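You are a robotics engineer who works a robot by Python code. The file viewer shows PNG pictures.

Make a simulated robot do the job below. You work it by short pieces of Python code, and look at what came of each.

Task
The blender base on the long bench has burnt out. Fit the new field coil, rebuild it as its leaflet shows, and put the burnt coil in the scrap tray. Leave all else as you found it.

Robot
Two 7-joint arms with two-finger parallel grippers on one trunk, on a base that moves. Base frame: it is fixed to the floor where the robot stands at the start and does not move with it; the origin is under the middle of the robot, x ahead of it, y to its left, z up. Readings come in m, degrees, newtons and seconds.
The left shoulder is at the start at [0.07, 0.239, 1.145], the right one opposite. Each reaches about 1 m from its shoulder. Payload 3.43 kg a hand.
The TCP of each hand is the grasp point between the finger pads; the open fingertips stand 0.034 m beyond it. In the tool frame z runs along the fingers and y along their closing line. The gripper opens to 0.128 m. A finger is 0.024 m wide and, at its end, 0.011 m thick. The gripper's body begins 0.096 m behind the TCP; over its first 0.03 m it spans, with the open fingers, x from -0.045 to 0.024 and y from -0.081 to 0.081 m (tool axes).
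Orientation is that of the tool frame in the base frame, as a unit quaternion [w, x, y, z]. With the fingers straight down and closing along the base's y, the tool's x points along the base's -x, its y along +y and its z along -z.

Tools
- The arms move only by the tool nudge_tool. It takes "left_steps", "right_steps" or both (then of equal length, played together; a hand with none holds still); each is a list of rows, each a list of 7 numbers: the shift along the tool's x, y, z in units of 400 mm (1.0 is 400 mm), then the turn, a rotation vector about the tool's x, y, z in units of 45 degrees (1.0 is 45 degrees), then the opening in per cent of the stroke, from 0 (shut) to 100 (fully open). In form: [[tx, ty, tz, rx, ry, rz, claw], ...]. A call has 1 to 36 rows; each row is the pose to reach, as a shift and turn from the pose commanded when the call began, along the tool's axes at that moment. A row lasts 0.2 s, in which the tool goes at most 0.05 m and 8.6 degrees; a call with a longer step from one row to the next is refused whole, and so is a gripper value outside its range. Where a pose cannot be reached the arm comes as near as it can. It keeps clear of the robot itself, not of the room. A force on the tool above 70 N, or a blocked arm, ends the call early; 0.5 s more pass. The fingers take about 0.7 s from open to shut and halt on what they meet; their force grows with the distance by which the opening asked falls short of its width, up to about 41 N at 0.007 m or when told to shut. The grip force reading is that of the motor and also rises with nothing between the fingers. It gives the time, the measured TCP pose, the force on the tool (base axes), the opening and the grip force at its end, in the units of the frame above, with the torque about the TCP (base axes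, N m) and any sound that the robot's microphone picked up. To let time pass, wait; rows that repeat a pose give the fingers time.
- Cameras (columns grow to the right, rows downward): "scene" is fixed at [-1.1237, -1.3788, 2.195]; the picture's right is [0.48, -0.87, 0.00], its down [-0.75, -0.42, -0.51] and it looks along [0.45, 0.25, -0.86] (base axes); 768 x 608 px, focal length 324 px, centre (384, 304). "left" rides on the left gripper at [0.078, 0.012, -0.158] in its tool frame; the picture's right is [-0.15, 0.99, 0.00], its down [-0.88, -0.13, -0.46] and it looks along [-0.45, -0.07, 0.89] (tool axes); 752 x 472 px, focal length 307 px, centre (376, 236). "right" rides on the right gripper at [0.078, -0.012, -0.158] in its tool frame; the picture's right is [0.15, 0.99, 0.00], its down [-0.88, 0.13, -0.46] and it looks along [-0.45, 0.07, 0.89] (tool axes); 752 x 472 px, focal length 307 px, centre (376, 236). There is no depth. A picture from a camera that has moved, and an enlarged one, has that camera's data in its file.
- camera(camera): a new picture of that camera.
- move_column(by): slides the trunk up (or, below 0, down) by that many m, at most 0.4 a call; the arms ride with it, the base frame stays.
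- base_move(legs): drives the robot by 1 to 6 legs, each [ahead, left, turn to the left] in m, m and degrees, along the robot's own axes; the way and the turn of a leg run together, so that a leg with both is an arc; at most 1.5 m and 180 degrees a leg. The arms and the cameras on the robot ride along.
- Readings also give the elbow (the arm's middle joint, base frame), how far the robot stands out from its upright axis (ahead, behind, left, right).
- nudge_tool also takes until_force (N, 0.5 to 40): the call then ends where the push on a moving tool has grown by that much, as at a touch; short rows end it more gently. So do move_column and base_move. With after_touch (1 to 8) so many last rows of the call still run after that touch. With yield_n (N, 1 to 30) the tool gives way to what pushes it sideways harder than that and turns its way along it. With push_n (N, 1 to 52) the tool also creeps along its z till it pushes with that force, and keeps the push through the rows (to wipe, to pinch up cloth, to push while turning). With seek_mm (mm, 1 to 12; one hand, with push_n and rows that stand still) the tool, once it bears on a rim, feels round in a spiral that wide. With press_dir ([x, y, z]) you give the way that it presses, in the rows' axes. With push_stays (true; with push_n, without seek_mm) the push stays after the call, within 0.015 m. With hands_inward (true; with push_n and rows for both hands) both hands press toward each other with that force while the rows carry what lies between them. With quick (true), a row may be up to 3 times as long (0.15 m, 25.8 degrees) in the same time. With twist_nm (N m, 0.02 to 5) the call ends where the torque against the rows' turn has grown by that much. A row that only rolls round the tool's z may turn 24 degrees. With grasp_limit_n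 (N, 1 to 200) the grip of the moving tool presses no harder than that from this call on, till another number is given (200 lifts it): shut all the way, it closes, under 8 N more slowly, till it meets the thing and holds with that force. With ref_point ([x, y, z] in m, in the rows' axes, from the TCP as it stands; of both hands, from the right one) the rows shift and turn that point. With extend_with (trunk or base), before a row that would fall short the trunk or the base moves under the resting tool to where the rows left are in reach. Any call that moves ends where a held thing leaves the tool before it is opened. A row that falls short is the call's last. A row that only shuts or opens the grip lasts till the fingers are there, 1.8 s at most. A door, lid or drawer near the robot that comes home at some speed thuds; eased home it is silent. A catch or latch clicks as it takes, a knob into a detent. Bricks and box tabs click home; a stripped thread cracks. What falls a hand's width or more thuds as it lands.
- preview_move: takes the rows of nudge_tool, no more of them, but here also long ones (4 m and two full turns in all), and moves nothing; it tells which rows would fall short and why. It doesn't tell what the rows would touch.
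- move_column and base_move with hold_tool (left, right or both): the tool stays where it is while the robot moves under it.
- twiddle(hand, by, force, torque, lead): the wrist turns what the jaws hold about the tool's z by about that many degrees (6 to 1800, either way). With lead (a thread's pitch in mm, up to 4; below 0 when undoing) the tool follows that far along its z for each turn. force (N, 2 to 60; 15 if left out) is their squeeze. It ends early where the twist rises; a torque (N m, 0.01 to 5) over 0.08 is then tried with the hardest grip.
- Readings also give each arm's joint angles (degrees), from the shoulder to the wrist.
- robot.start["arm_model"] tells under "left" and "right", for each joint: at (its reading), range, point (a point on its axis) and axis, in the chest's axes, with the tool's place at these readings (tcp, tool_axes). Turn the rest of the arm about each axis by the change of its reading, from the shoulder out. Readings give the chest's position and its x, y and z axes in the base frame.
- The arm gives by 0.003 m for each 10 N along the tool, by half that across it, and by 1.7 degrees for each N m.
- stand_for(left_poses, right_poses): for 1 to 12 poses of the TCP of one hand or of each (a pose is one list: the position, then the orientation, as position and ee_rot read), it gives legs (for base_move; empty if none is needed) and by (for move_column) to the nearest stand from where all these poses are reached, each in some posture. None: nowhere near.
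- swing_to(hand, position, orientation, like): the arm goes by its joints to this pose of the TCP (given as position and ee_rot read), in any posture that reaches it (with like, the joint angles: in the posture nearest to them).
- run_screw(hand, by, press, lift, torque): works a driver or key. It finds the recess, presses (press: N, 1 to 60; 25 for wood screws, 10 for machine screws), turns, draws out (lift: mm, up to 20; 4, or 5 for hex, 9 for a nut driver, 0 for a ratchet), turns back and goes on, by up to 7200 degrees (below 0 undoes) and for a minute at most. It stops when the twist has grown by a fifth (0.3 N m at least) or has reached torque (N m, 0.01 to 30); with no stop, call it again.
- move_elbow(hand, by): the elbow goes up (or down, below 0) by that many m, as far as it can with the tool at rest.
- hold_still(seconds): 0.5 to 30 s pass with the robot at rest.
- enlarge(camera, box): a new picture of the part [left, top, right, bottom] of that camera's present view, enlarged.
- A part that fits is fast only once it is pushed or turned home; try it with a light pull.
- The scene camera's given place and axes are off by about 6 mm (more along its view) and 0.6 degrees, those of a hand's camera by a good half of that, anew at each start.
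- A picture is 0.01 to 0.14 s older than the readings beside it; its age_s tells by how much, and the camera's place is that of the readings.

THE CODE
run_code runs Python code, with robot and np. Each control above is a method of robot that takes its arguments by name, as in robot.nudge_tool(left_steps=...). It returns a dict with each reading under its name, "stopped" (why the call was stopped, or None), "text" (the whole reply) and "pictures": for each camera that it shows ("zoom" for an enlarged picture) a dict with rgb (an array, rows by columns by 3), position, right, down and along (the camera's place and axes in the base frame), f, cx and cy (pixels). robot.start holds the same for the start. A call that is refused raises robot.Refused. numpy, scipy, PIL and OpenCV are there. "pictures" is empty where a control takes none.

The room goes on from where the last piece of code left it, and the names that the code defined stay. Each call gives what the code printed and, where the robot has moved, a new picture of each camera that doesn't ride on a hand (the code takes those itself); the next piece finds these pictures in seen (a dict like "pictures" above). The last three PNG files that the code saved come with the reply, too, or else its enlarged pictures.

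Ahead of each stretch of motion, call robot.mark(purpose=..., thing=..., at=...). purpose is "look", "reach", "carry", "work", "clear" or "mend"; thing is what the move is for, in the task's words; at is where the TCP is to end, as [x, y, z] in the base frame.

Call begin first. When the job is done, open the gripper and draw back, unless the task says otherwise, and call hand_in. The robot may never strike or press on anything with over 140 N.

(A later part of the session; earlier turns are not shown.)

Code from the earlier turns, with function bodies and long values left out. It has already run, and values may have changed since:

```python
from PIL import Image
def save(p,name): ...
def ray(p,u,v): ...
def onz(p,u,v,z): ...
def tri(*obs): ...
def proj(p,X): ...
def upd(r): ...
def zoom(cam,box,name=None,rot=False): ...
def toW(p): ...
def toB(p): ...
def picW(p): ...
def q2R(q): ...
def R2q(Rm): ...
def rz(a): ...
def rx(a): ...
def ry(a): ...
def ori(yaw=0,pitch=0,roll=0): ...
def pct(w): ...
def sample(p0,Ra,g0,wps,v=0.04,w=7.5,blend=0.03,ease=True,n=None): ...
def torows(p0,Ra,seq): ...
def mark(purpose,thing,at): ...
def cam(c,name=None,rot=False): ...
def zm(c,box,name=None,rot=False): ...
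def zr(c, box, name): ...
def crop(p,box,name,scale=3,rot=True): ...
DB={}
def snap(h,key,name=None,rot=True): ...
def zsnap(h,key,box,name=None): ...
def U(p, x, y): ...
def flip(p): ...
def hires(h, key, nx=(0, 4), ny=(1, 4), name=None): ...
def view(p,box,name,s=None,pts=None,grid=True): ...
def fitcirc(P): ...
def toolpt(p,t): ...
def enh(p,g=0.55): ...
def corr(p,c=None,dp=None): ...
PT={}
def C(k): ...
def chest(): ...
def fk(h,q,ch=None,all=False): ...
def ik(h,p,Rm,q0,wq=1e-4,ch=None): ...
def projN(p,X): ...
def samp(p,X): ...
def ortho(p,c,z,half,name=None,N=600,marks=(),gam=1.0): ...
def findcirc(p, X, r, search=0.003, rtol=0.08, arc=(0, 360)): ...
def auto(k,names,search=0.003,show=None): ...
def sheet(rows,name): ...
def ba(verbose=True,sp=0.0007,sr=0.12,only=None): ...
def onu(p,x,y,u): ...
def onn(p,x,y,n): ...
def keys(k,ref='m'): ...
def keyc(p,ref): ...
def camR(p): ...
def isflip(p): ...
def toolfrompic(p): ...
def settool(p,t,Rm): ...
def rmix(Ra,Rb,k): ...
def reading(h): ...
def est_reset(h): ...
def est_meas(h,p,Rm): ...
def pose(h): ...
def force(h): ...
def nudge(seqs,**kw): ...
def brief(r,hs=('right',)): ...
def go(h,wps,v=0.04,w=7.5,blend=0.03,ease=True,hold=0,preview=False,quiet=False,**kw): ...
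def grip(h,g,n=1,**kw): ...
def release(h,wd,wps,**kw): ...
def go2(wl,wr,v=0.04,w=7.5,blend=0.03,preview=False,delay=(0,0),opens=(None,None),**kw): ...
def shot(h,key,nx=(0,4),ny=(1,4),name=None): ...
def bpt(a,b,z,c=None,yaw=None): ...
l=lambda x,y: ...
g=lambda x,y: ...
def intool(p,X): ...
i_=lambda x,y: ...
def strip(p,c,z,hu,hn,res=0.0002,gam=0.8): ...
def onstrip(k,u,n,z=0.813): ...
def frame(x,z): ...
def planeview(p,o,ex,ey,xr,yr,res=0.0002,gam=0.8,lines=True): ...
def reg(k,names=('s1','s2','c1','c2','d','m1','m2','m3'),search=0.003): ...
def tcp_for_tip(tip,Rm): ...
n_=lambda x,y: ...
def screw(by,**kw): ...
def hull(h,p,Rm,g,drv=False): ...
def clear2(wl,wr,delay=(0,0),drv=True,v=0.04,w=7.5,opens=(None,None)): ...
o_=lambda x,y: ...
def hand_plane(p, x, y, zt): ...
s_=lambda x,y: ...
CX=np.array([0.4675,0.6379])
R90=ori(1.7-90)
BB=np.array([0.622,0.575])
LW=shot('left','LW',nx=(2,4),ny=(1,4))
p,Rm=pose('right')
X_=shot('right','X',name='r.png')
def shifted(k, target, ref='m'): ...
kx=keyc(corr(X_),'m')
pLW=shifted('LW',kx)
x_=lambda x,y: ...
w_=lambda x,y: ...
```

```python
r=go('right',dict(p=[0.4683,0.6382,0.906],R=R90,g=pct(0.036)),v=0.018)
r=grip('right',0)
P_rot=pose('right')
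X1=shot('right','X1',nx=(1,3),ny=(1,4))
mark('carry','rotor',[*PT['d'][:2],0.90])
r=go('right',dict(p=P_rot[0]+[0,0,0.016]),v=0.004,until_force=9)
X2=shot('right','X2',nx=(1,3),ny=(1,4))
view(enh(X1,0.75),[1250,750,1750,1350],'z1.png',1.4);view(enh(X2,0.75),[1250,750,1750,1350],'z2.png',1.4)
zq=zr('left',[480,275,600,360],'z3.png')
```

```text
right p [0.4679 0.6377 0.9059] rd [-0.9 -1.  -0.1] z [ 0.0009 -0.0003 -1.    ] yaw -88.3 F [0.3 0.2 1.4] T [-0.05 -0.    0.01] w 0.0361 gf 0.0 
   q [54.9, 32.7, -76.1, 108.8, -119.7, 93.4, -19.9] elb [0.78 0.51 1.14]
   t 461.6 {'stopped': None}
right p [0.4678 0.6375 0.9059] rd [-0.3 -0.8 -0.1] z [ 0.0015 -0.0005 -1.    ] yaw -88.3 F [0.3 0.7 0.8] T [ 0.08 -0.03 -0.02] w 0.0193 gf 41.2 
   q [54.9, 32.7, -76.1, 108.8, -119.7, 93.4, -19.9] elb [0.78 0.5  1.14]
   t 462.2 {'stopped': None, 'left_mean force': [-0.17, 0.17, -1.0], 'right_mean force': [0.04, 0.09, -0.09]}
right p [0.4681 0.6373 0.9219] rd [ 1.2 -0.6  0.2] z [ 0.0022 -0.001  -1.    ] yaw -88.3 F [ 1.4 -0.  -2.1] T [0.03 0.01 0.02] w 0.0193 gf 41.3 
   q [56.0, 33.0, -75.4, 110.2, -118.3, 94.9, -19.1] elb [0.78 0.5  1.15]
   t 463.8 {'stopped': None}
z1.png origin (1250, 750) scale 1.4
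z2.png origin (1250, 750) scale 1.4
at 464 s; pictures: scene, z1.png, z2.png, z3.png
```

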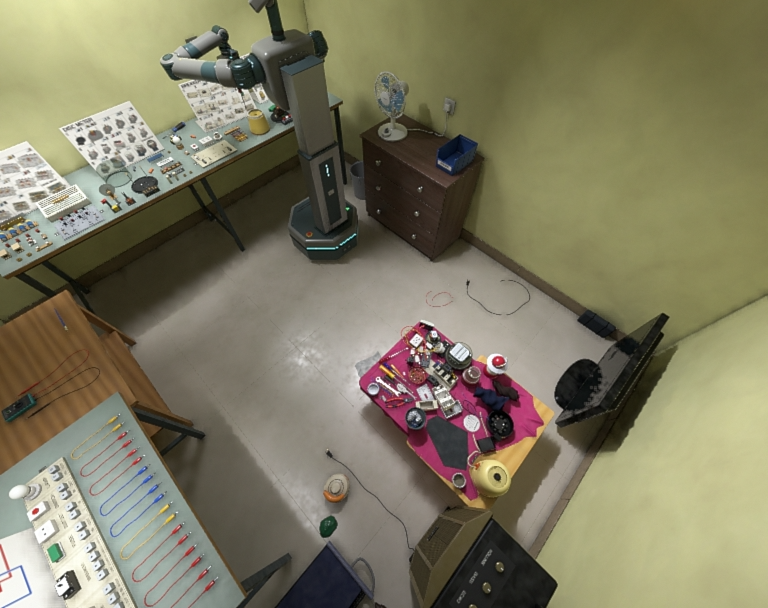

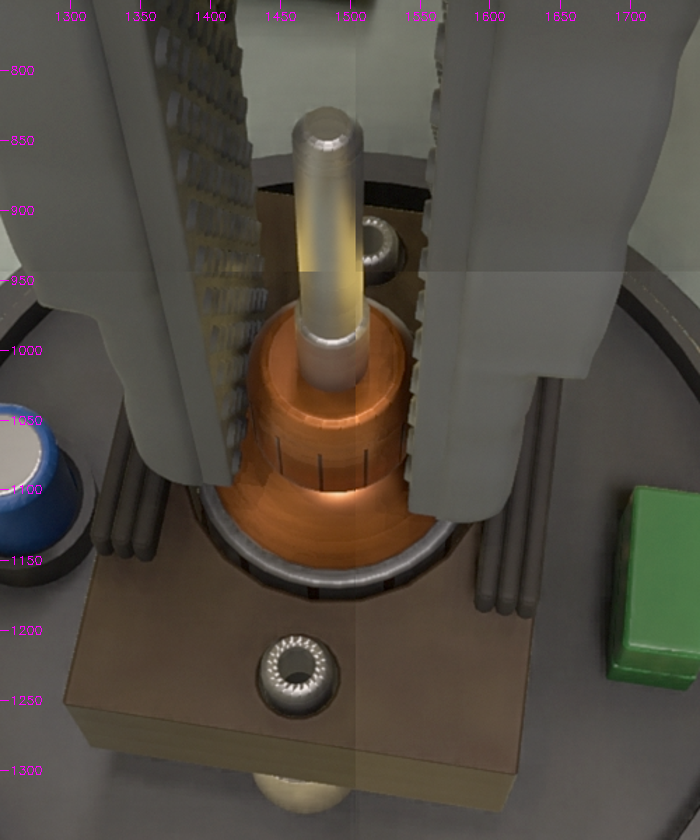

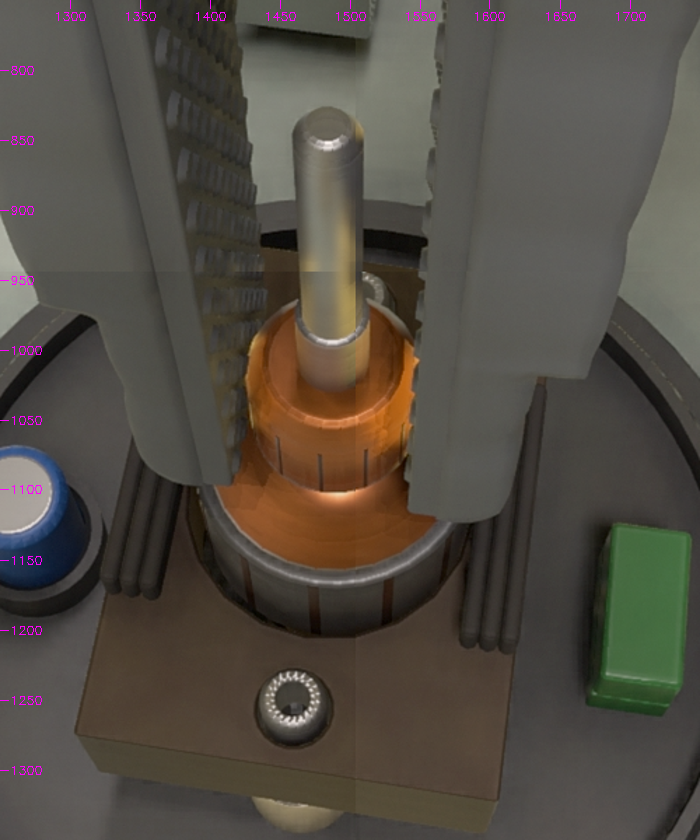

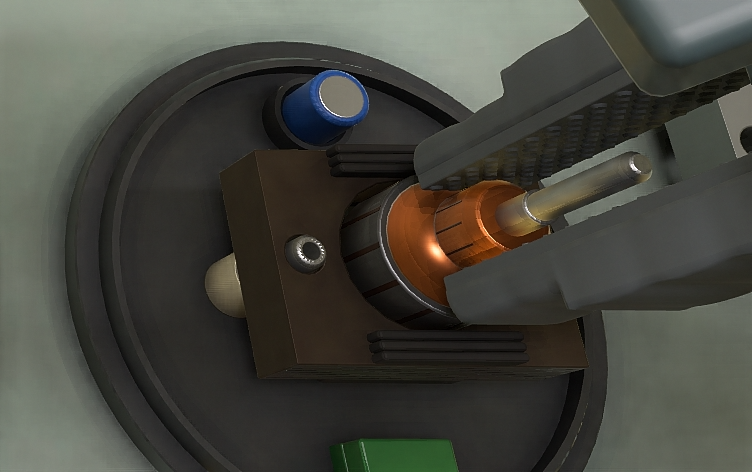

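```python
p,Rm=pose('right'); Dd=PT['d']
r=go('right',[dict(p=[p[0],p[1],0.96],v=0.015,b=0),dict(p=[p[0],p[1],1.0],v=0.025,b=0.015),dict(p=[Dd[0],Dd[1],0.99],b=0.04),dict(p=[Dd[0],Dd[1],0.924],R=R90,v=0.022)])
Y_=shot('right','Y',name='r.png'); LY=shot('left','LY',nx=(2,4),ny=(1,4))
view(enh(Y_,0.75),[1250,750,1750,1400],'z1.png',1.3,[proj(corr(Y_),Dd)])
c=proj(corr(LY),Dd+[0,0,0.02])/4; zy=zr('left',[c[0]-30,c[1]-20,c[0]+30,c[1]+20],'z2.png')
print(findcirc(corr(Y_),Dd,0.024,0.003,0.02,arc=(90,270)))
```

```text
right p [0.7117 0.7314 0.9246] rd [-0.1 -0.6  0.4] z [ 0.0009  0.002  -1.    ] yaw -88.3 F [-0.6  0.  -3.3] T [ 0.02  0.01 -0.01] w 0.0193 gf 41.2 
   q [57.4, 51.2, -69.2, 91.0, -110.3, 84.6, -54.4] elb [0.89 0.44 1.21]
   t 467.6 {'stopped': None}
z1.png origin (1250, 750) scale 1.3
(array([0.712 , 0.732 , 0.8144]), np.float64(0.02397), 1.0967506729676786)
at 468 s; pictures: scene, r.png, z1.png, z2.png
```

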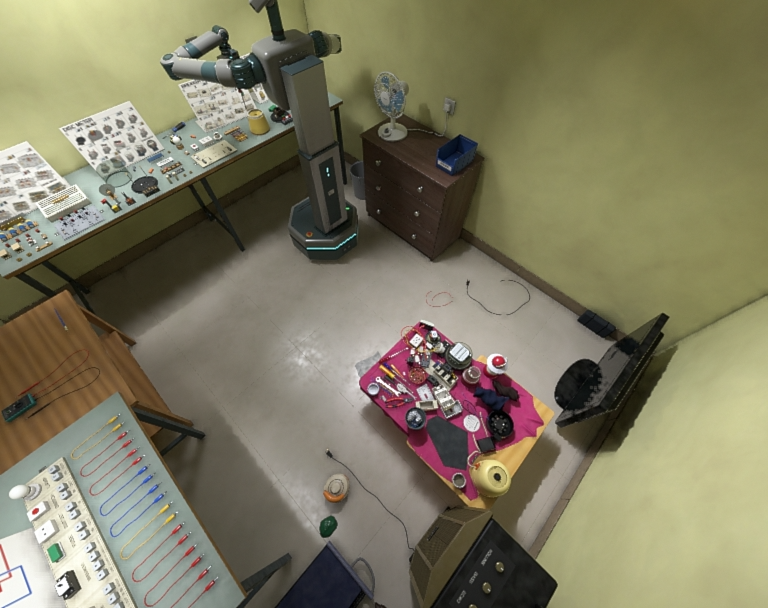

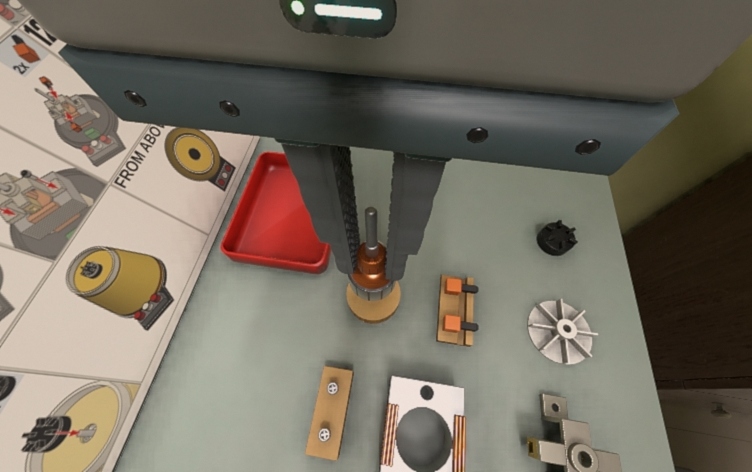

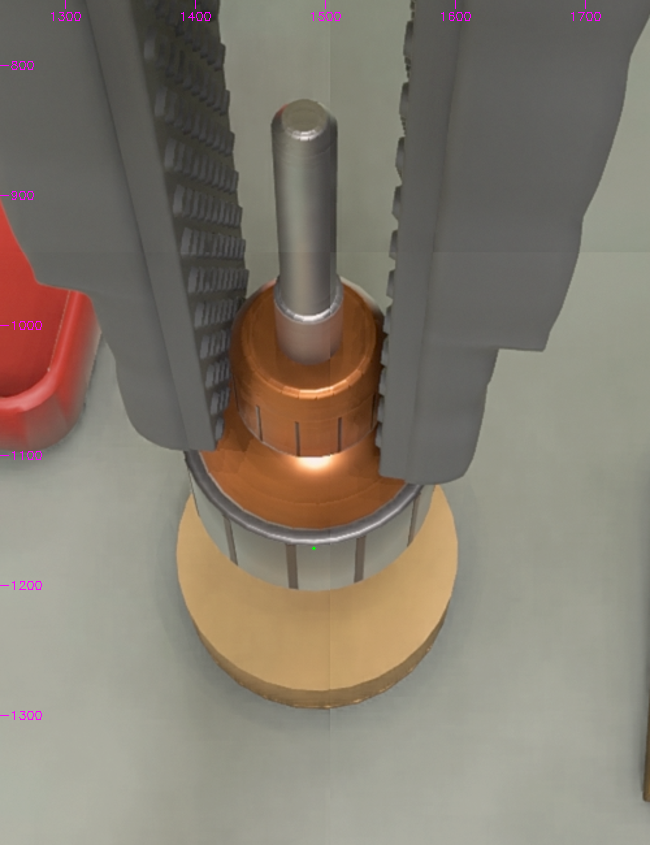

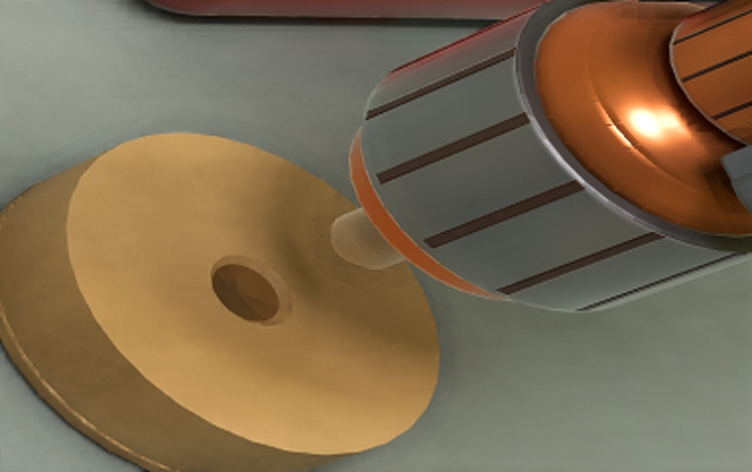

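```python
def handcirc(p,c,r,search=0.002,rtol=0.03,arc=(0,360)):
    # circle square to the tool's z, centre c in the tool frame
    t,Rm=p['tool']; q=dict(corr(p)); 
    q['position']=Rm.T@(q['position']-t)
    for k in('right','down','along'): q[k]=Rm.T@q[k]
    return findcirc(q,np.array(c,float),r,search,rtol,arc)
def rotor_axis(p,top_px,dz=0.0):
    a=hand_plane(p,*top_px,-0.0289+dz); b=handcirc(p,[0,0,0.0478+dz],0.0171,0.003,0.015,arc=(-45,45)); return a,b
for k,px in(('X1',(1250+327/1.4,750+127/1.4)),('Y',(1250+304/1.3,750+118/1.3))): print(k,rotor_axis(DB[k],px))
print('posts in X1',handcirc(X1,[0.028,0,0.0439],0.0034,0.002,0.1))
zy=flip(zy); zy['hand']='left'; zy['tool']=LY['tool']; settool(zy,*LY['tool']); zc=corr(zy)
hole=onz(zc,251,290,Dd[2]); print('hole',hole)
t,Rm=Y_['tool']
o,d=ray(zc,352,243); 
for z in(0.828,0.830,0.832,0.834): print(z,o+d*(z-o[2])/d[2]-hole)
print('hole in tool',intool(Y_,[0.712,0.732,0.8144]))
```

```text
X1 (array([ 0.    , -0.0001, -0.0289]), (array([0.0008, 0.0004, 0.0478]), np.float64(0.0172565), 1.2332023222006363))
Y (array([ 0.    , -0.0001, -0.0289]), (array([ 0.0006, -0.    ,  0.0478]), np.float64(0.017111), 1.111617046366742))
posts in X1 (array([0.0289, 0.0002, 0.0439]), np.float64(0.00345), 1.0278332357440565)
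hole [0.7113 0.7319 0.8144]
0.828 [0.0032 0.002  0.0136]
0.83 [0.0011 0.0011 0.0156]
0.832 [-0.0009  0.0003  0.0176]
0.834 [-0.003  -0.0005  0.0196]
hole in tool [-0.0002 -0.0001  0.1104]
at 468 s; pictures: none, as the robot has not moved
```

```python
p,Rm=pose('right'); q=p+[0.0009,-0.0003,0]
r=go('right',[dict(p=np.r_[q[:2],0.912],v=0.004,b=0),dict(p=np.r_[q[:2],0.888],v=0.002)],until_force=5)
Y1=shot('right','Y1',nx=(1,3),ny=(1,4))
zy=zr('left',[c[0]-40,c[1]-22,c[0]+30,c[1]+22],'z2.png')
```

```text
right p [0.7126 0.7315 0.8948] rd [ 0.1  0.2 -0. ] z [ 0.0008  0.0037 -1.    ] yaw -88.3 F [-1.1 -0.3 -0.9] T [-0.07 -0.01  0.01] w 0.0193 gf 40.8 
   q [55.5, 50.0, -69.9, 88.2, -111.6, 81.8, -55.7] elb [0.88 0.44 1.19]
   t 471.3 {'stopped': "stopped in row 16 (right hand): the force on the tool changed by as much as was asked; the commanded pose now lies on the row's line, as far along as the tool got"}
at 471 s; pictures: scene, z2.png
```

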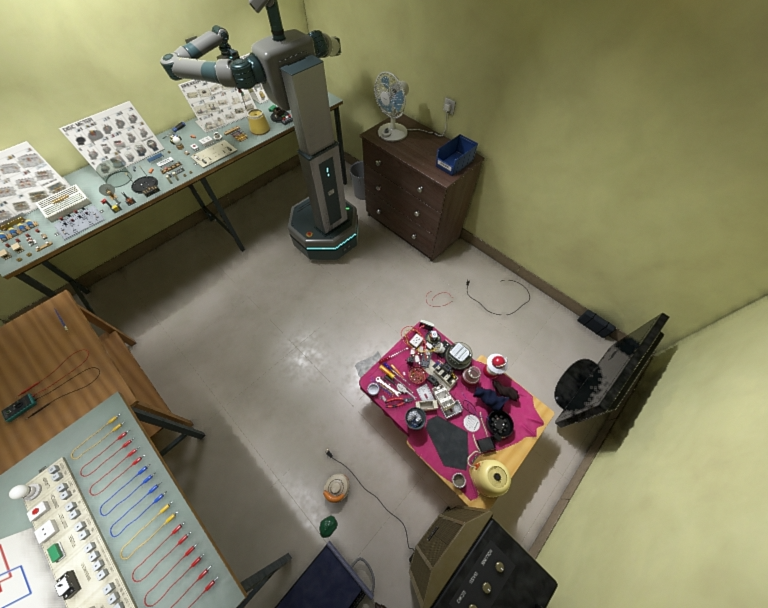

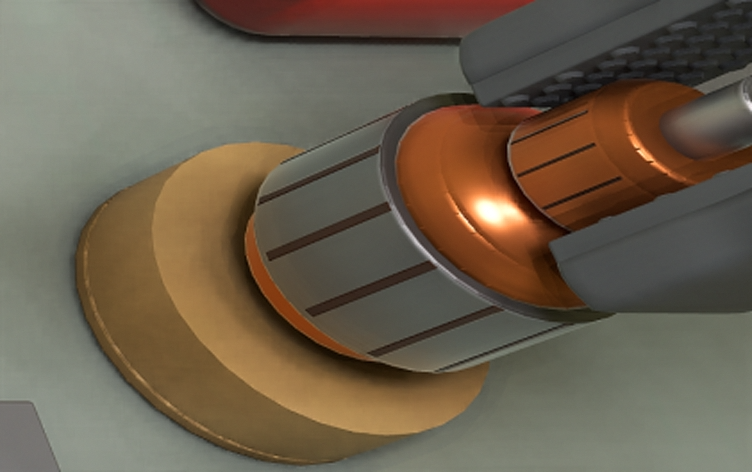

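```python
P_rot_rest=pose('right')
sheet([[ortho(C(k),[0.78,0.828],0.824,0.08,N=500) for k in('A','B')],[ortho(corr(DB[k]),[0.78,0.828],0.824,0.08,N=500) for k in('Y','LN')]],'z1.png')
```

```text
at 471 s; pictures: z1.png
```

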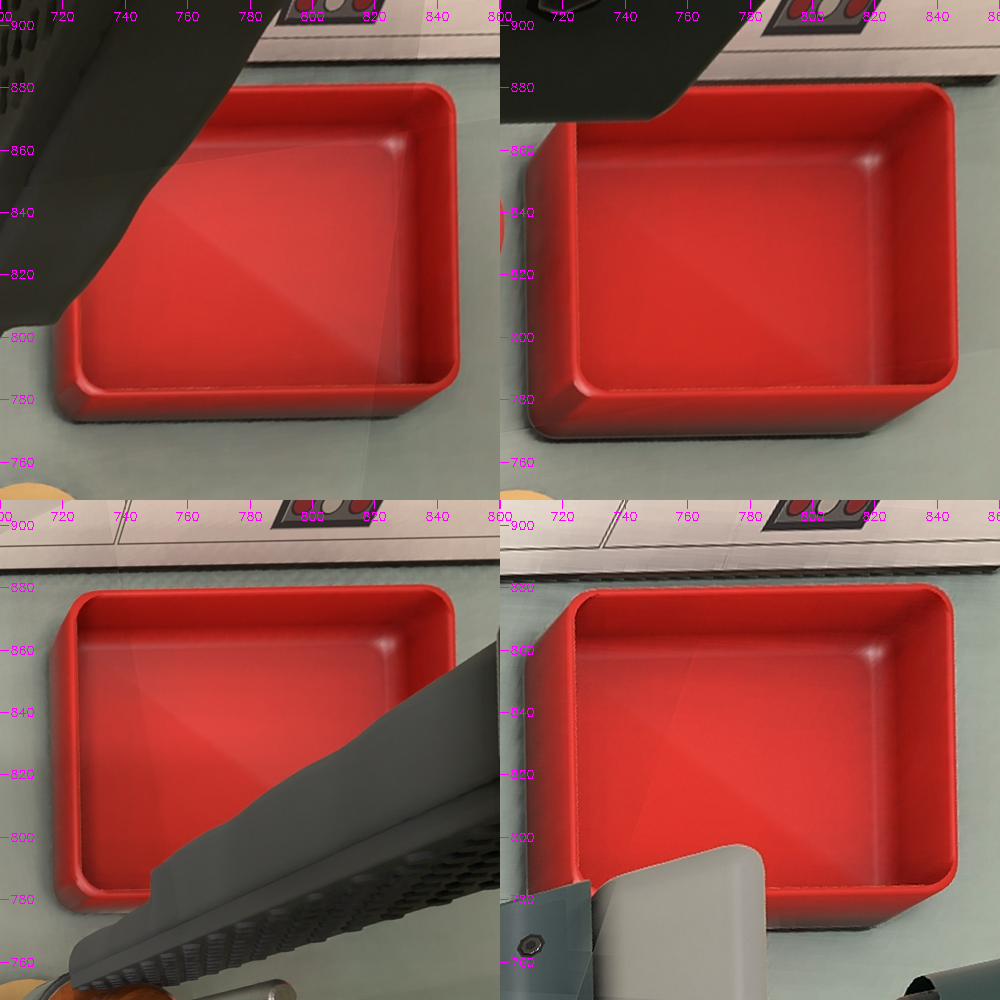

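```python
p,Rm=pose('right'); CX=np.array([0.4677,0.6380])
mark('clear','rotor',p+[0,0,0.08])
r=release('right',0.036,[dict(p=p+[0,0,0.045],v=0.02)])
Y2=shot('right','Y2',nx=(1,3),ny=(1,4))
mark('reach','burnt coil',[*CX,0.879])
r=go('right',[dict(p=p+[0,0,0.088],v=0.025,b=0.012),dict(p=[0.54,0.66,0.975],b=0.05,g=pct(0.066)),dict(p=[*CX,0.915],R=R90,v=0.03)])
Z_=shot('right','Z',name='r.png')
view(enh(Z_,0.75),[1200,800,1800,1400],'z1.png',1.6); keys('Z')
view(enh(Y2,0.75),[1250,850,1750,1400],'z2.png',1.3)
```

```text
right p [0.713  0.7318 0.9396] rd [0.1 0.5 0.5] z [ 0.0007  0.004  -1.    ] yaw -88.4 F [-0.4 -0.4 -0.7] T [ 0.02 -0.01 -0.02] w 0.036 gf 0.1 
   q [58.5, 51.6, -68.7, 91.6, -109.4, 86.1, -54.5] elb [0.89 0.44 1.21]
   t 473.4 {'stopped': None}
right p [0.4674 0.6373 0.9159] rd [-0.1 -0.4  0.4] z [ 0.  0. -1.] yaw -88.2 F [ 0.3  0.5 -0.3] T [ 0.01 -0.01  0.  ] w 0.0662 gf 0.0 
   q [55.1, 32.7, -74.9, 109.7, -119.1, 94.7, -19.8] elb [0.78 0.5  1.14]
   t 476.5 {'stopped': None}
z1.png origin (1200, 800) scale 1.6
Z keys [0.4707 0.5464 0.8415] span 0.0500 yaw 1.52 centre [0.4682 0.6387] [0.86, 1.02, 0.86]
z2.png origin (1250, 850) scale 1.3
at 476 s; pictures: scene, r.png, z1.png, z2.png
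```

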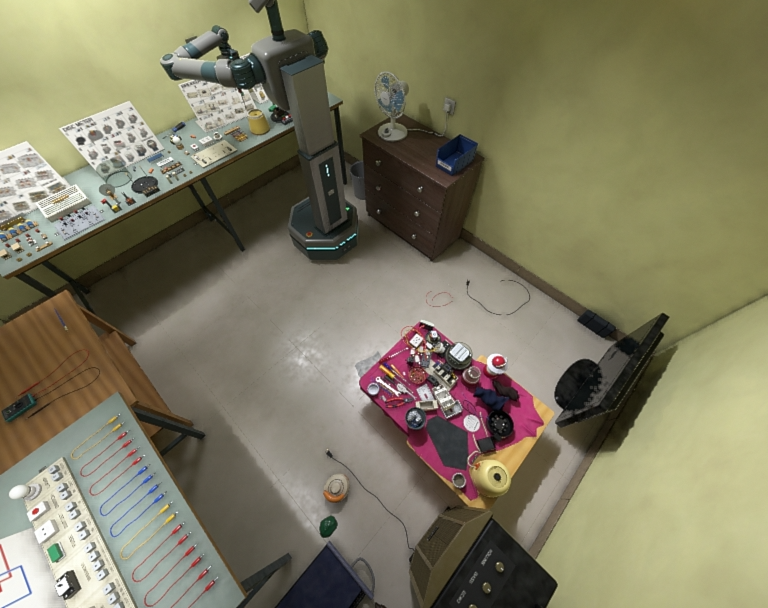

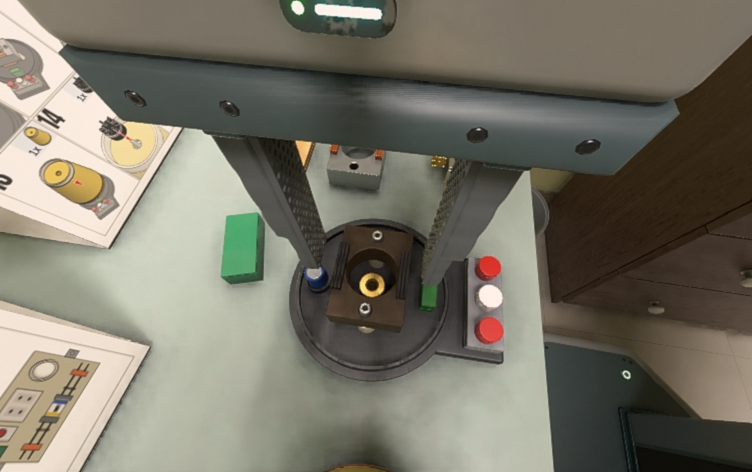

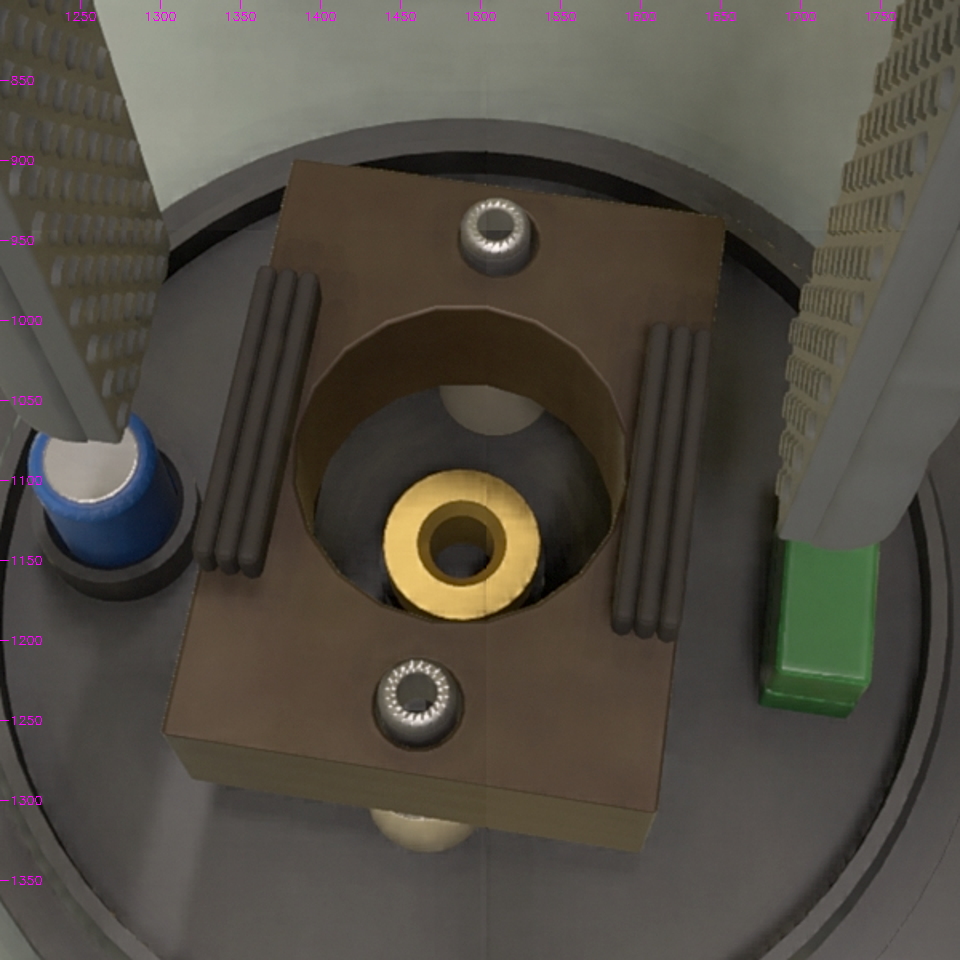

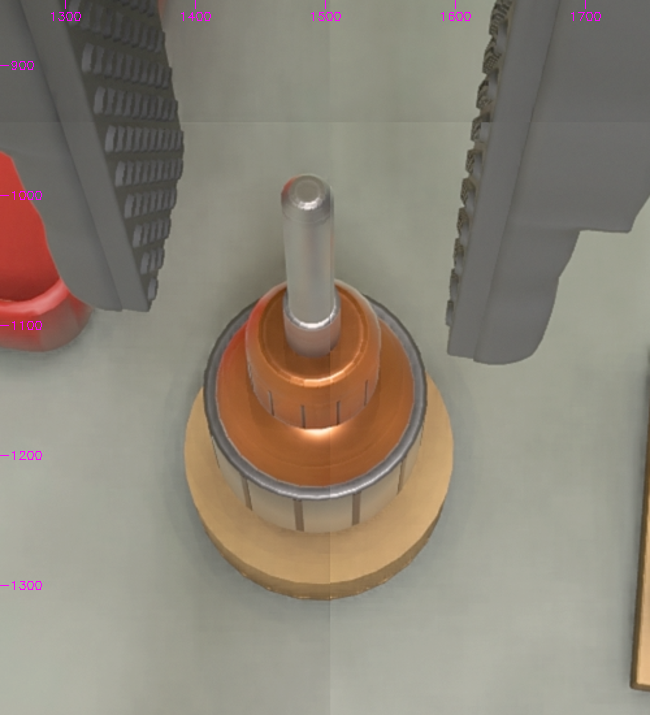

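```python
z_=lambda x,y:(corr(Z_),1200+x/1.6,800+y/1.6)
cs=np.array([onz(*z_(*q),0.859) for q in[(293,160),(726,217),(657,811),(164,734)]]); cc=cs.mean(0)
e1=(cs[0]-cs[3])+(cs[1]-cs[2]); ycoil=np.degrees(np.arctan2(e1[1],e1[0])); print(cs,cc,ycoil)
pL=findcirc(corr(Z_),np.array([0.4397,0.6375,0.863]),0.0034,0.002,0.1); pR=findcirc(corr(Z_),np.array([0.4965,0.639,0.863]),0.0034,0.002,0.1); print(pL,pR)
Rc=ori(ycoil-90)
r=go('right',dict(p=[cc[0],cc[1],0.8795],R=Rc,g=pct(0.064)),v=0.018)
r=grip('right',0)
P_coil=pose('right')
Z1=shot('right','Z1',nx=(1,3),ny=(1,4))
mark('carry','burnt coil',[0.7845,0.831,0.851])
r=go('right',dict(p=P_coil[0]+[0,0,0.014]),v=0.004,until_force=13)
Z2=shot('right','Z2',nx=(1,3),ny=(1,4))
view(enh(Z1,0.75),[1200,750,1800,1350],'z1.png',1.3);view(enh(Z2,0.75),[1200,750,1800,1350],'z2.png',1.3)
zq=zr('left',[480,275,600,360],'z3.png')
```

```text
[[0.5027 0.6657 0.859 ]
 [0.5043 0.6119 0.859 ]
 [0.4326 0.6104 0.859 ]
 [0.4312 0.6637 0.859 ]] [0.4677 0.6379 0.859 ] 1.3922983524785553
(array([0.4395, 0.6375, 0.863 ]), np.float64(0.00343), 1.0347933638343505) (array([0.4962, 0.6391, 0.863 ]), np.float64(0.003563333333333333), 0.9217355178402734)
right p [0.4676 0.6378 0.8789] rd [-0.3 -0.2 -1.2] z [-0.0002 -0.0018 -1.    ] yaw -88.6 F [ 0.1 -0.7  0. ] T [ 0.02 -0.    0.02] w 0.0644 gf 0.1 
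   q [52.6, 32.1, -76.4, 106.2, -122.0, 91.2, -21.3] elb [0.78 0.49 1.13]
   t 478.0 {'stopped': None}
right p [0.4675 0.6377 0.8786] rd [-0.2 -0.4 -0.9] z [ 0.     -0.0026 -1.    ] yaw -88.6 F [-1.3  0.2  0.6] T [ 0.04  0.02 -0.01] w 0.0538 gf 41.2 
   q [52.5, 32.2, -76.4, 106.3, -122.0, 91.2, -21.3] elb [0.78 0.49 1.13]
   t 479.5 {'stopped': None, 'left_mean force': [0.08, -0.02, -0.86], 'right_mean force': [0.14, 0.73, -0.13]}
right p [0.4675 0.6377 0.8926] rd [ 0.2 -1.2 -0.7] z [ 0.0001 -0.003  -1.    ] yaw -88.6 F [ 0.5  0.1 -5. ] T [-0.04  0.02 -0.03] w 0.0538 gf 41.5 
   q [53.4, 32.5, -75.9, 107.6, -120.9, 92.5, -20.6] elb [0.78 0.49 1.13]
   t 481.4 {'stopped': None}
z1.png origin (1200, 750) scale 1.3
z2.png origin (1200, 750) scale 1.3
at 481 s; pictures: scene, z1.png, z2.png, z3.png
```

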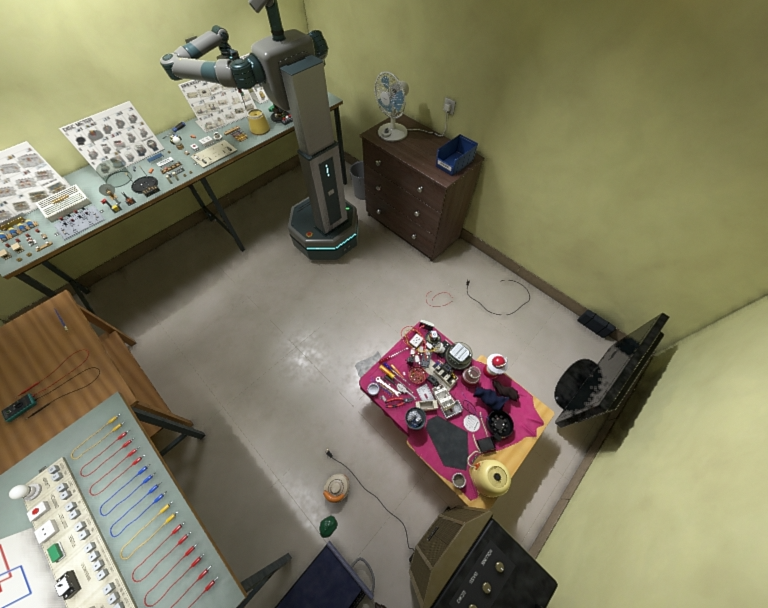

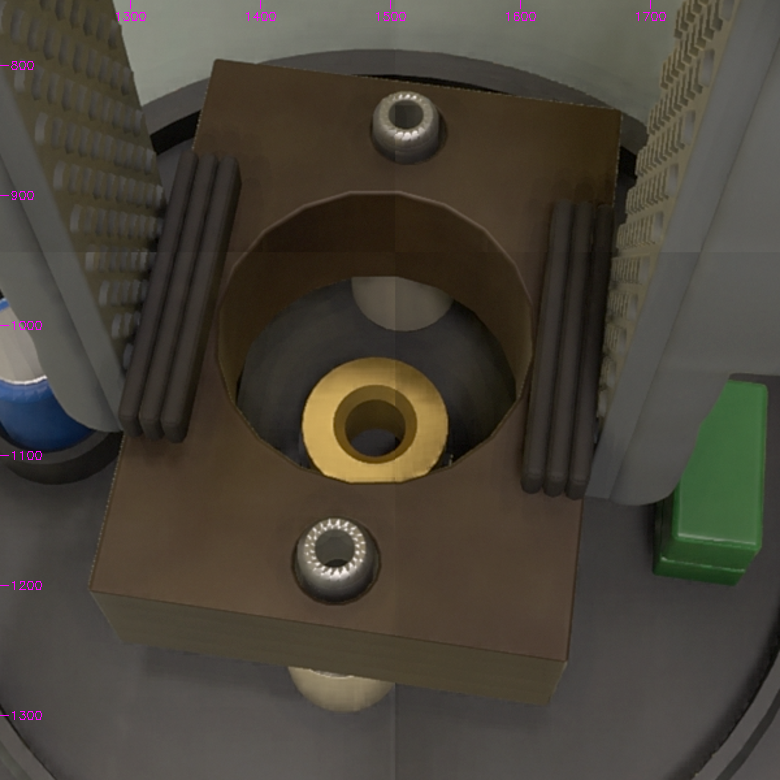

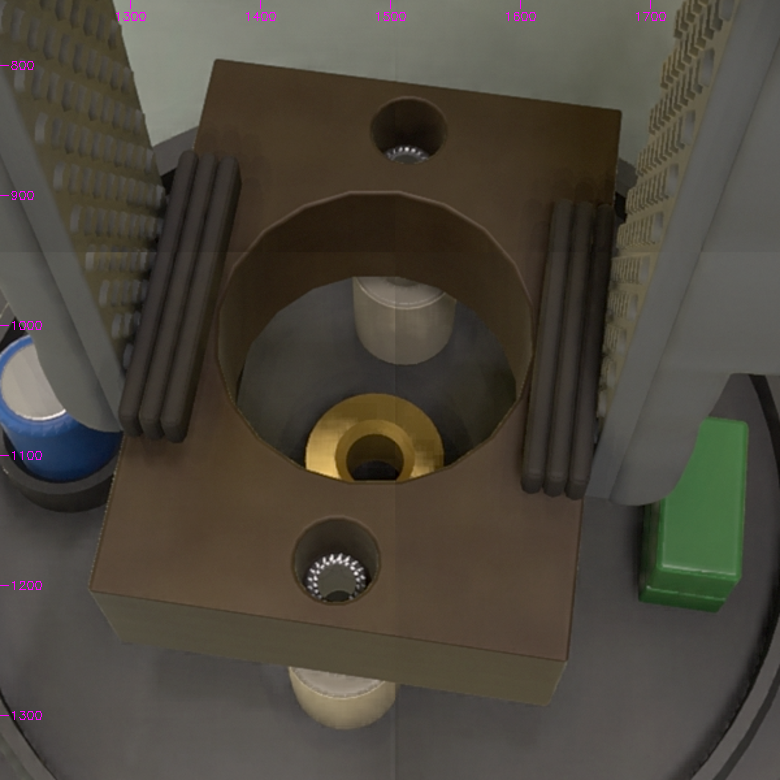

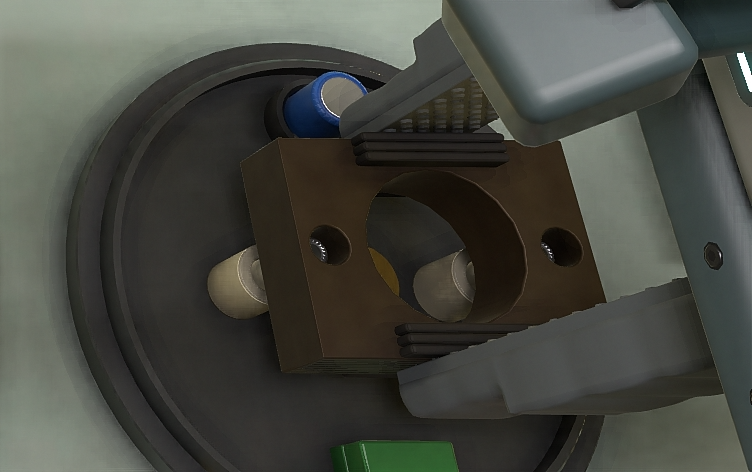

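```python
p,Rm=pose('right'); TR=np.array([0.7845,0.831])
wp=[dict(p=[p[0],p[1],0.915],v=0.01,b=0),dict(p=[p[0],p[1],0.955],v=0.02,b=0.015),dict(p=[0.62,0.815,0.97],b=0.06),dict(p=[*TR,0.95],R=ori(1-90),b=0.04),dict(p=[*TR,0.887],v=0.025)]
go('right',wp+[dict(p=[*TR,0.85])],preview=True)
r=go('right',wp)
AA=shot('right','AA',nx=(1,3),ny=(1,4),name='r.png')
Image.fromarray(ortho(corr(AA),TR,0.824,0.08,N=600,marks=[TR])).save('z1.png')
zq=zr('left',[480,275,600,360],'z3.png')
```

```text
20 every row is in reach
right p [0.7845 0.831  0.887 ] rd [1.7 0.4 0.4] z [ 0.  0. -1.] yaw -89.0 F [-0.7  0.9 -5.7] T [-0.   -0.06  0.03] w 0.0538 gf 41.2 
   q [62.1, 40.6, -69.8, 55.6, -108.2, 78.8, -77.8] elb [0.83 0.5  1.2 ]
   t 486.1 {'stopped': None}
at 486 s; pictures: scene, r.png, z1.png, z3.png
```

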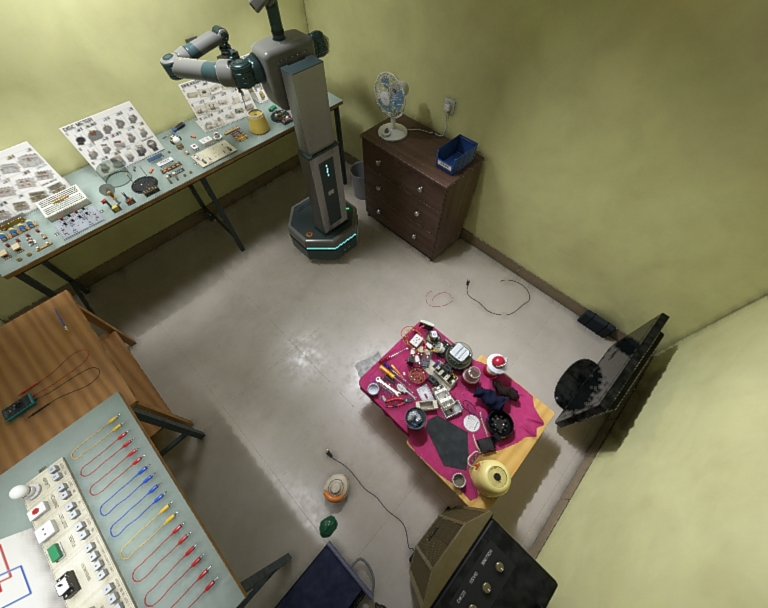

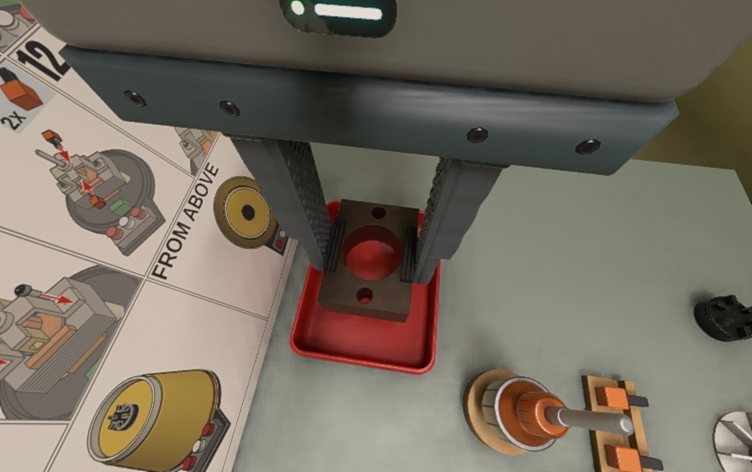

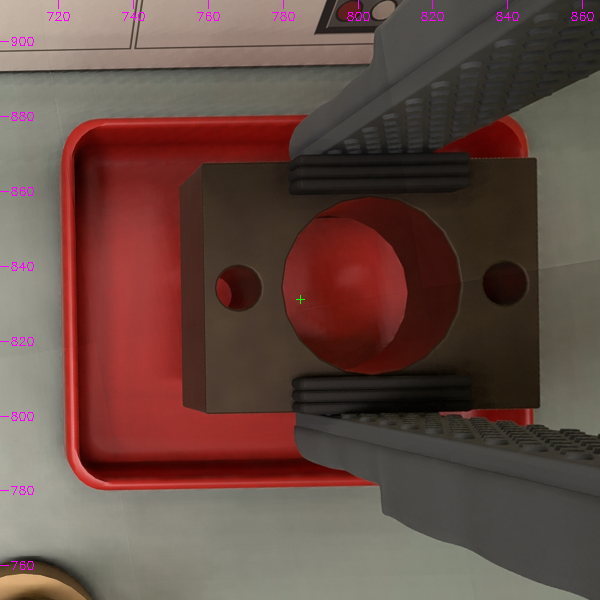

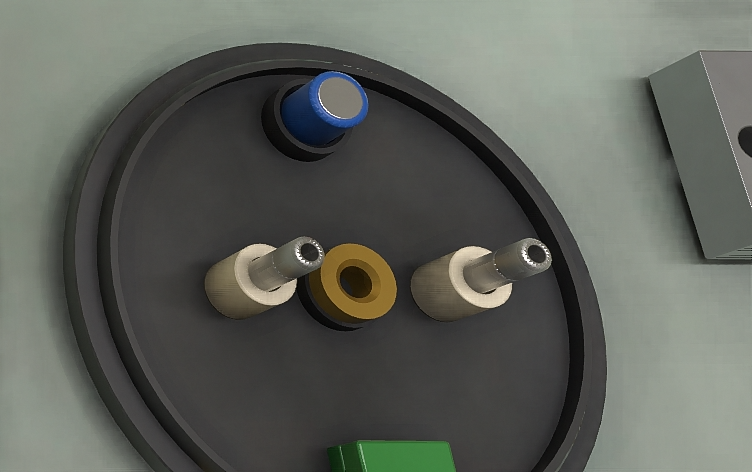

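```python
r=go('right',[dict(p=[0.7845,0.830,0.860],v=0.005,b=0),dict(p=[0.7845,0.830,0.843],v=0.0025)],until_force=6)
print(r['stopped'])
```

```text
right p [0.7849 0.8307 0.8532] rd [0.1 0.2 0. ] z [ 0.  0. -1.] yaw -89.1 F [-0.3 -0.7 -3.1] T [-0.11 -0.01 -0.02] w 0.0538 gf 41.4 
   q [60.3, 38.2, -70.3, 50.6, -108.4, 75.7, -80.0] elb [0.82 0.5  1.18]
   t 489.1 {'stopped': "stopped in row 12 (right hand): the force on the tool changed by as much as was asked; the commanded pose now lies on the row's line, as far along as the tool got"}
stopped in row 12 (right hand): the force on the tool changed by as much as was asked; the commanded pose now lies on the row's line, as far along as the tool got
at 489 s; pictures: scene
```

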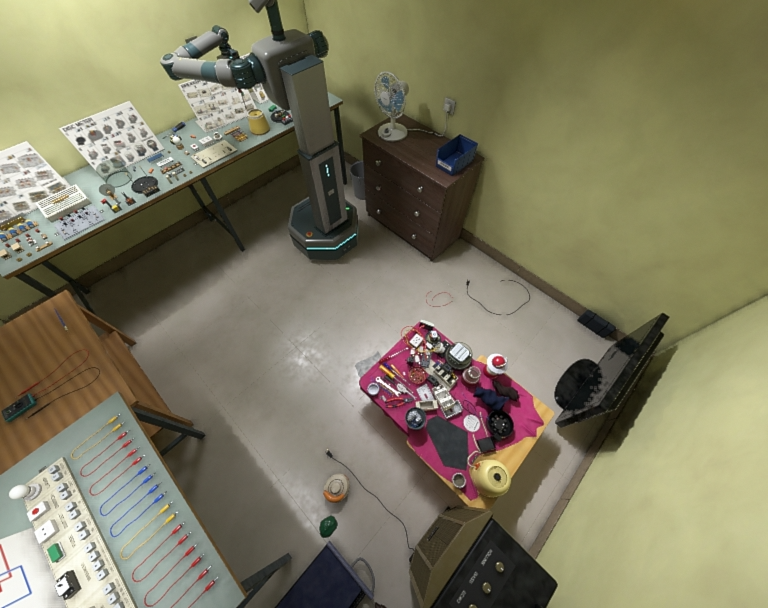

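```python
p,Rm=pose('right'); NC=(PT['c1']+PT['c2'])/2; ync=np.degrees(np.arctan2(*(PT['c2']-PT['c1'])[[1,0]])); print(NC,ync)
mark('clear','burnt coil',p+[0,0,0.06]); mark('reach','new field coil',[NC[0],NC[1],0.849])
r=release('right',0.061,[dict(p=p+[0,0,0.065],v=0.02,b=0.02),dict(p=[0.625,0.82,0.935],b=0.05,g=pct(0.066)),dict(p=[NC[0],NC[1],0.915],R=ori(ync-90),b=0.025),dict(p=[NC[0],NC[1],0.884],v=0.02)])
AB=shot('right','AB',name='r.png')
h1=findcirc(corr(AB),PT['c1'],0.0049,0.003,0.04);h2=findcirc(corr(AB),PT['c2'],0.0049,0.003,0.04); print(h1,h2)
view(enh(AB,0.85),[1200,750,1800,1400],'z1.png',1.3)
cz=proj(corr(LY),[0.7845,0.83,0.82])/4; zy=zr('left',[cz[0]-50,cz[1]-35,cz[0]+50,cz[1]+35],'z2.png')
```

```text
[0.6125 0.6793 0.8294] 1.3388725782949522
right p [0.6128 0.6782 0.8824] rd [ 0.1 -0.5 -0.7] z [-0.0002  0.0016 -1.    ] yaw -88.6 F [-0.6 -1.2 -0.3] T [ 0.04  0.01 -0.02] w 0.0658 gf 0.1 
   q [54.0, 46.3, -74.3, 101.4, -116.4, 83.8, -38.1] elb [0.86 0.45 1.17]
   t 493.4 {'stopped': None}
(array([0.5846, 0.6786, 0.8295]), np.float64(0.0048646666666666664), 1.019817536502715) (array([0.6415, 0.6798, 0.8294]), np.float64(0.004915333333333333), 0.8975983817092992)
z1.png origin (1200, 750) scale 1.3
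at 493 s; pictures: scene, r.png, z1.png, z2.png
```

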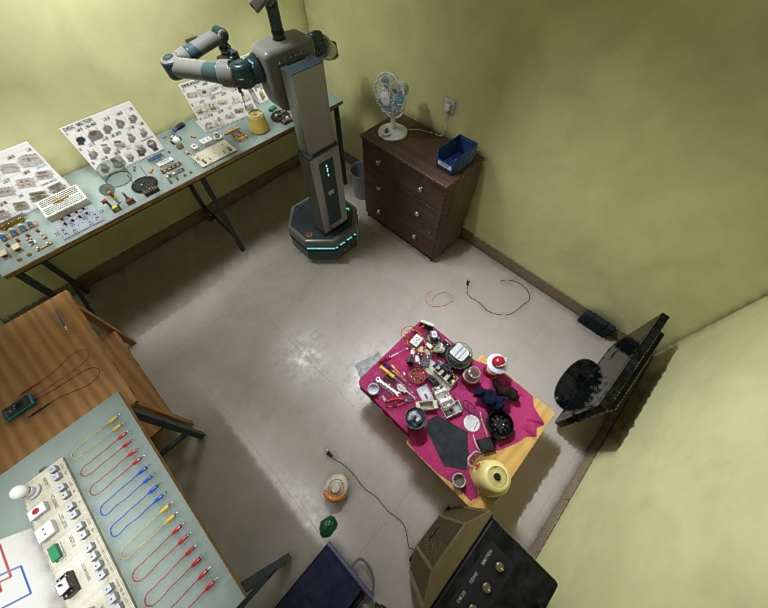

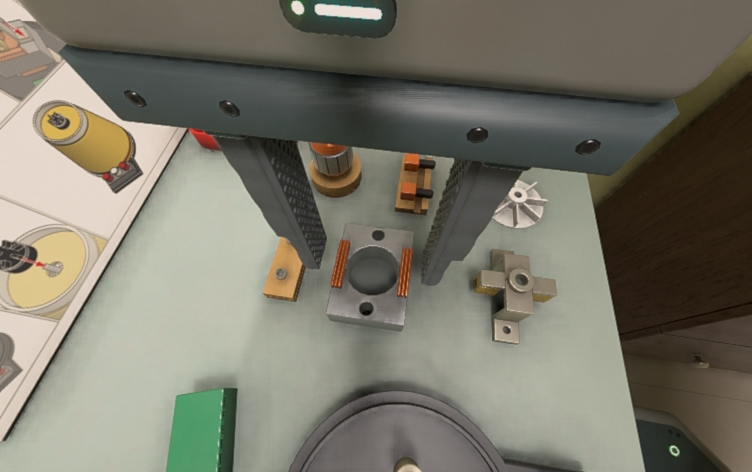

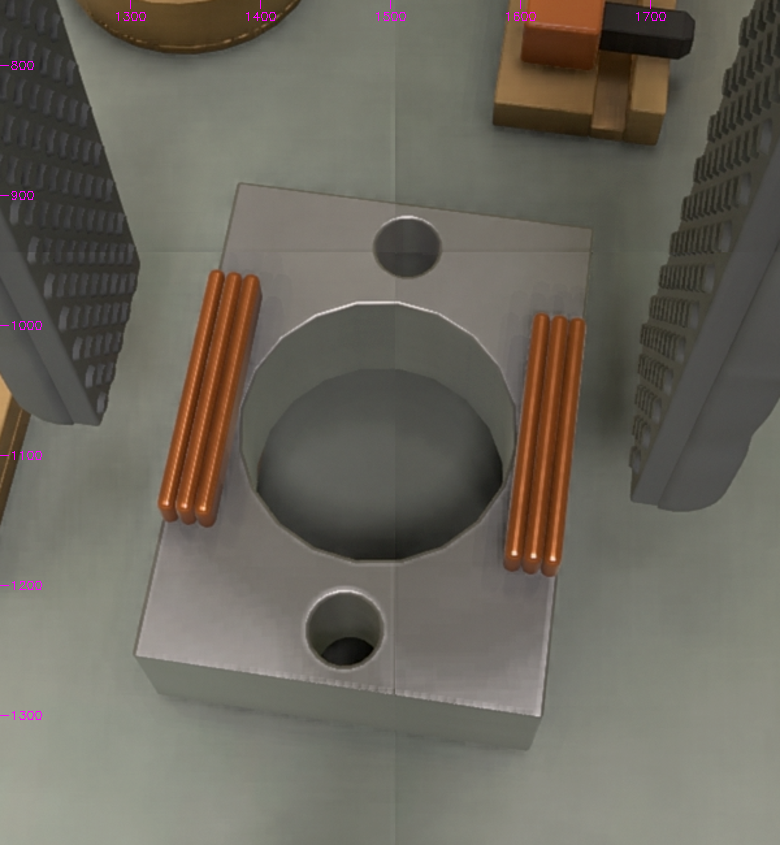

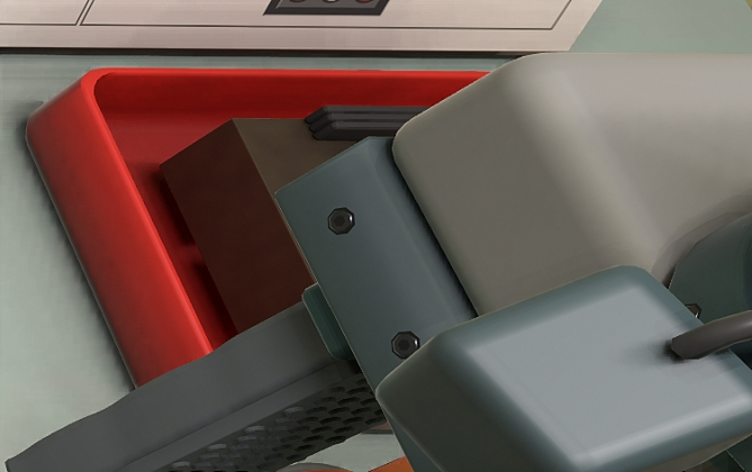

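```python
nc=(h1[0]+h2[0])/2
r=go('right',dict(p=[nc[0],nc[1],0.849],R=ori(1.25-90),g=pct(0.063)),v=0.018)
r=grip('right',0)
AB1=shot('right','AB1',nx=(1,3),ny=(1,4))
a=handcirc(AB1,[0.0284,0,0.0196],0.0049,0.002,0.04); b=handcirc(AB1,[-0.0284,0,0.0196],0.0049,0.002,0.04); print(a,b)
a0=handcirc(Z2,[0.0284,0,0.0196],0.0049,0.002,0.04); b0=handcirc(Z2,[-0.0284,0,0.0196],0.0049,0.002,0.04); print(a0,b0)
POST=np.array([0.4678,0.6382]); R90=ori(1.6-90)
mark('carry','new field coil',[*POST,0.8786])
p,Rm=pose('right')
r=go('right',[dict(p=p+[0,0,0.09],v=0.025,b=0.035),dict(p=[*POST,0.945],R=R90,b=0.02,v=0.03),dict(p=[*POST,0.912],v=0.012)])
AC=shot('right','AC',nx=(1,3),ny=(1,4),name='r.png'); keys('AC')
view(enh(AC,0.8),[1200,750,1800,1400],'z1.png',1.3)
zq=zr('left',[480,275,600,360],'z3.png')
```

```text
right p [0.6127 0.6792 0.8493] rd [-0.8  0.   0.6] z [ 0.  0. -1.] yaw -88.7 F [-0.1  0.2  0.5] T [ 0.02 -0.02 -0.01] w 0.0637 gf 0.0 
   q [51.8, 45.0, -75.2, 98.1, -118.3, 80.7, -39.4] elb [0.85 0.45 1.15]
   t 494.6 {'stopped': None}
right p [0.6125 0.6792 0.8494] rd [-0.6  0.1  0.2] z [ 0.  0. -1.] yaw -88.7 F [-0.2  0.5  0.5] T [ 0.12 -0.04 -0.01] w 0.0537 gf 40.9 
   q [51.8, 45.0, -75.2, 98.1, -118.3, 80.7, -39.4] elb [0.85 0.45 1.15]
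   t 495.6 {'stopped': None, 'left_mean force': [-0.09, 0.0, -0.83], 'right_mean force': [-0.31, 0.51, 0.28]}
(array([0.028 , 0.0001, 0.0196]), np.float64(0.004834666666666667), 1.0030448965664904) (array([-0.0288, -0.    ,  0.0196]), np.float64(0.0048646666666666664), 0.8620826989716841)
(array([ 0.0286, -0.    ,  0.0196]), np.float64(0.005060666666666666), 0.6717535722020599) (array([-0.0286,  0.    ,  0.0196]), np.float64(0.004769333333333334), 0.6373980074765221)
right p [0.4678 0.6382 0.912 ] rd [ 0.3 -0.4  1. ] z [ 0.  0. -1.] yaw -88.4 F [ 0.8  0.5 -6.3] T [-0.01 -0.   -0.01] w 0.0537 gf 40.7 
   q [55.8, 33.1, -76.3, 109.6, -118.9, 93.4, -19.1] elb [0.78 0.5  1.15]
   t 498.7 {'stopped': None}
AC keys [0.4699 0.5464 0.8415] span 0.0498 yaw 1.53 centre [0.4674 0.6387] [0.85, 1.02, 0.86]
z1.png origin (1200, 750) scale 1.3
at 499 s; pictures: scene, r.png, z1.png, z3.png
```

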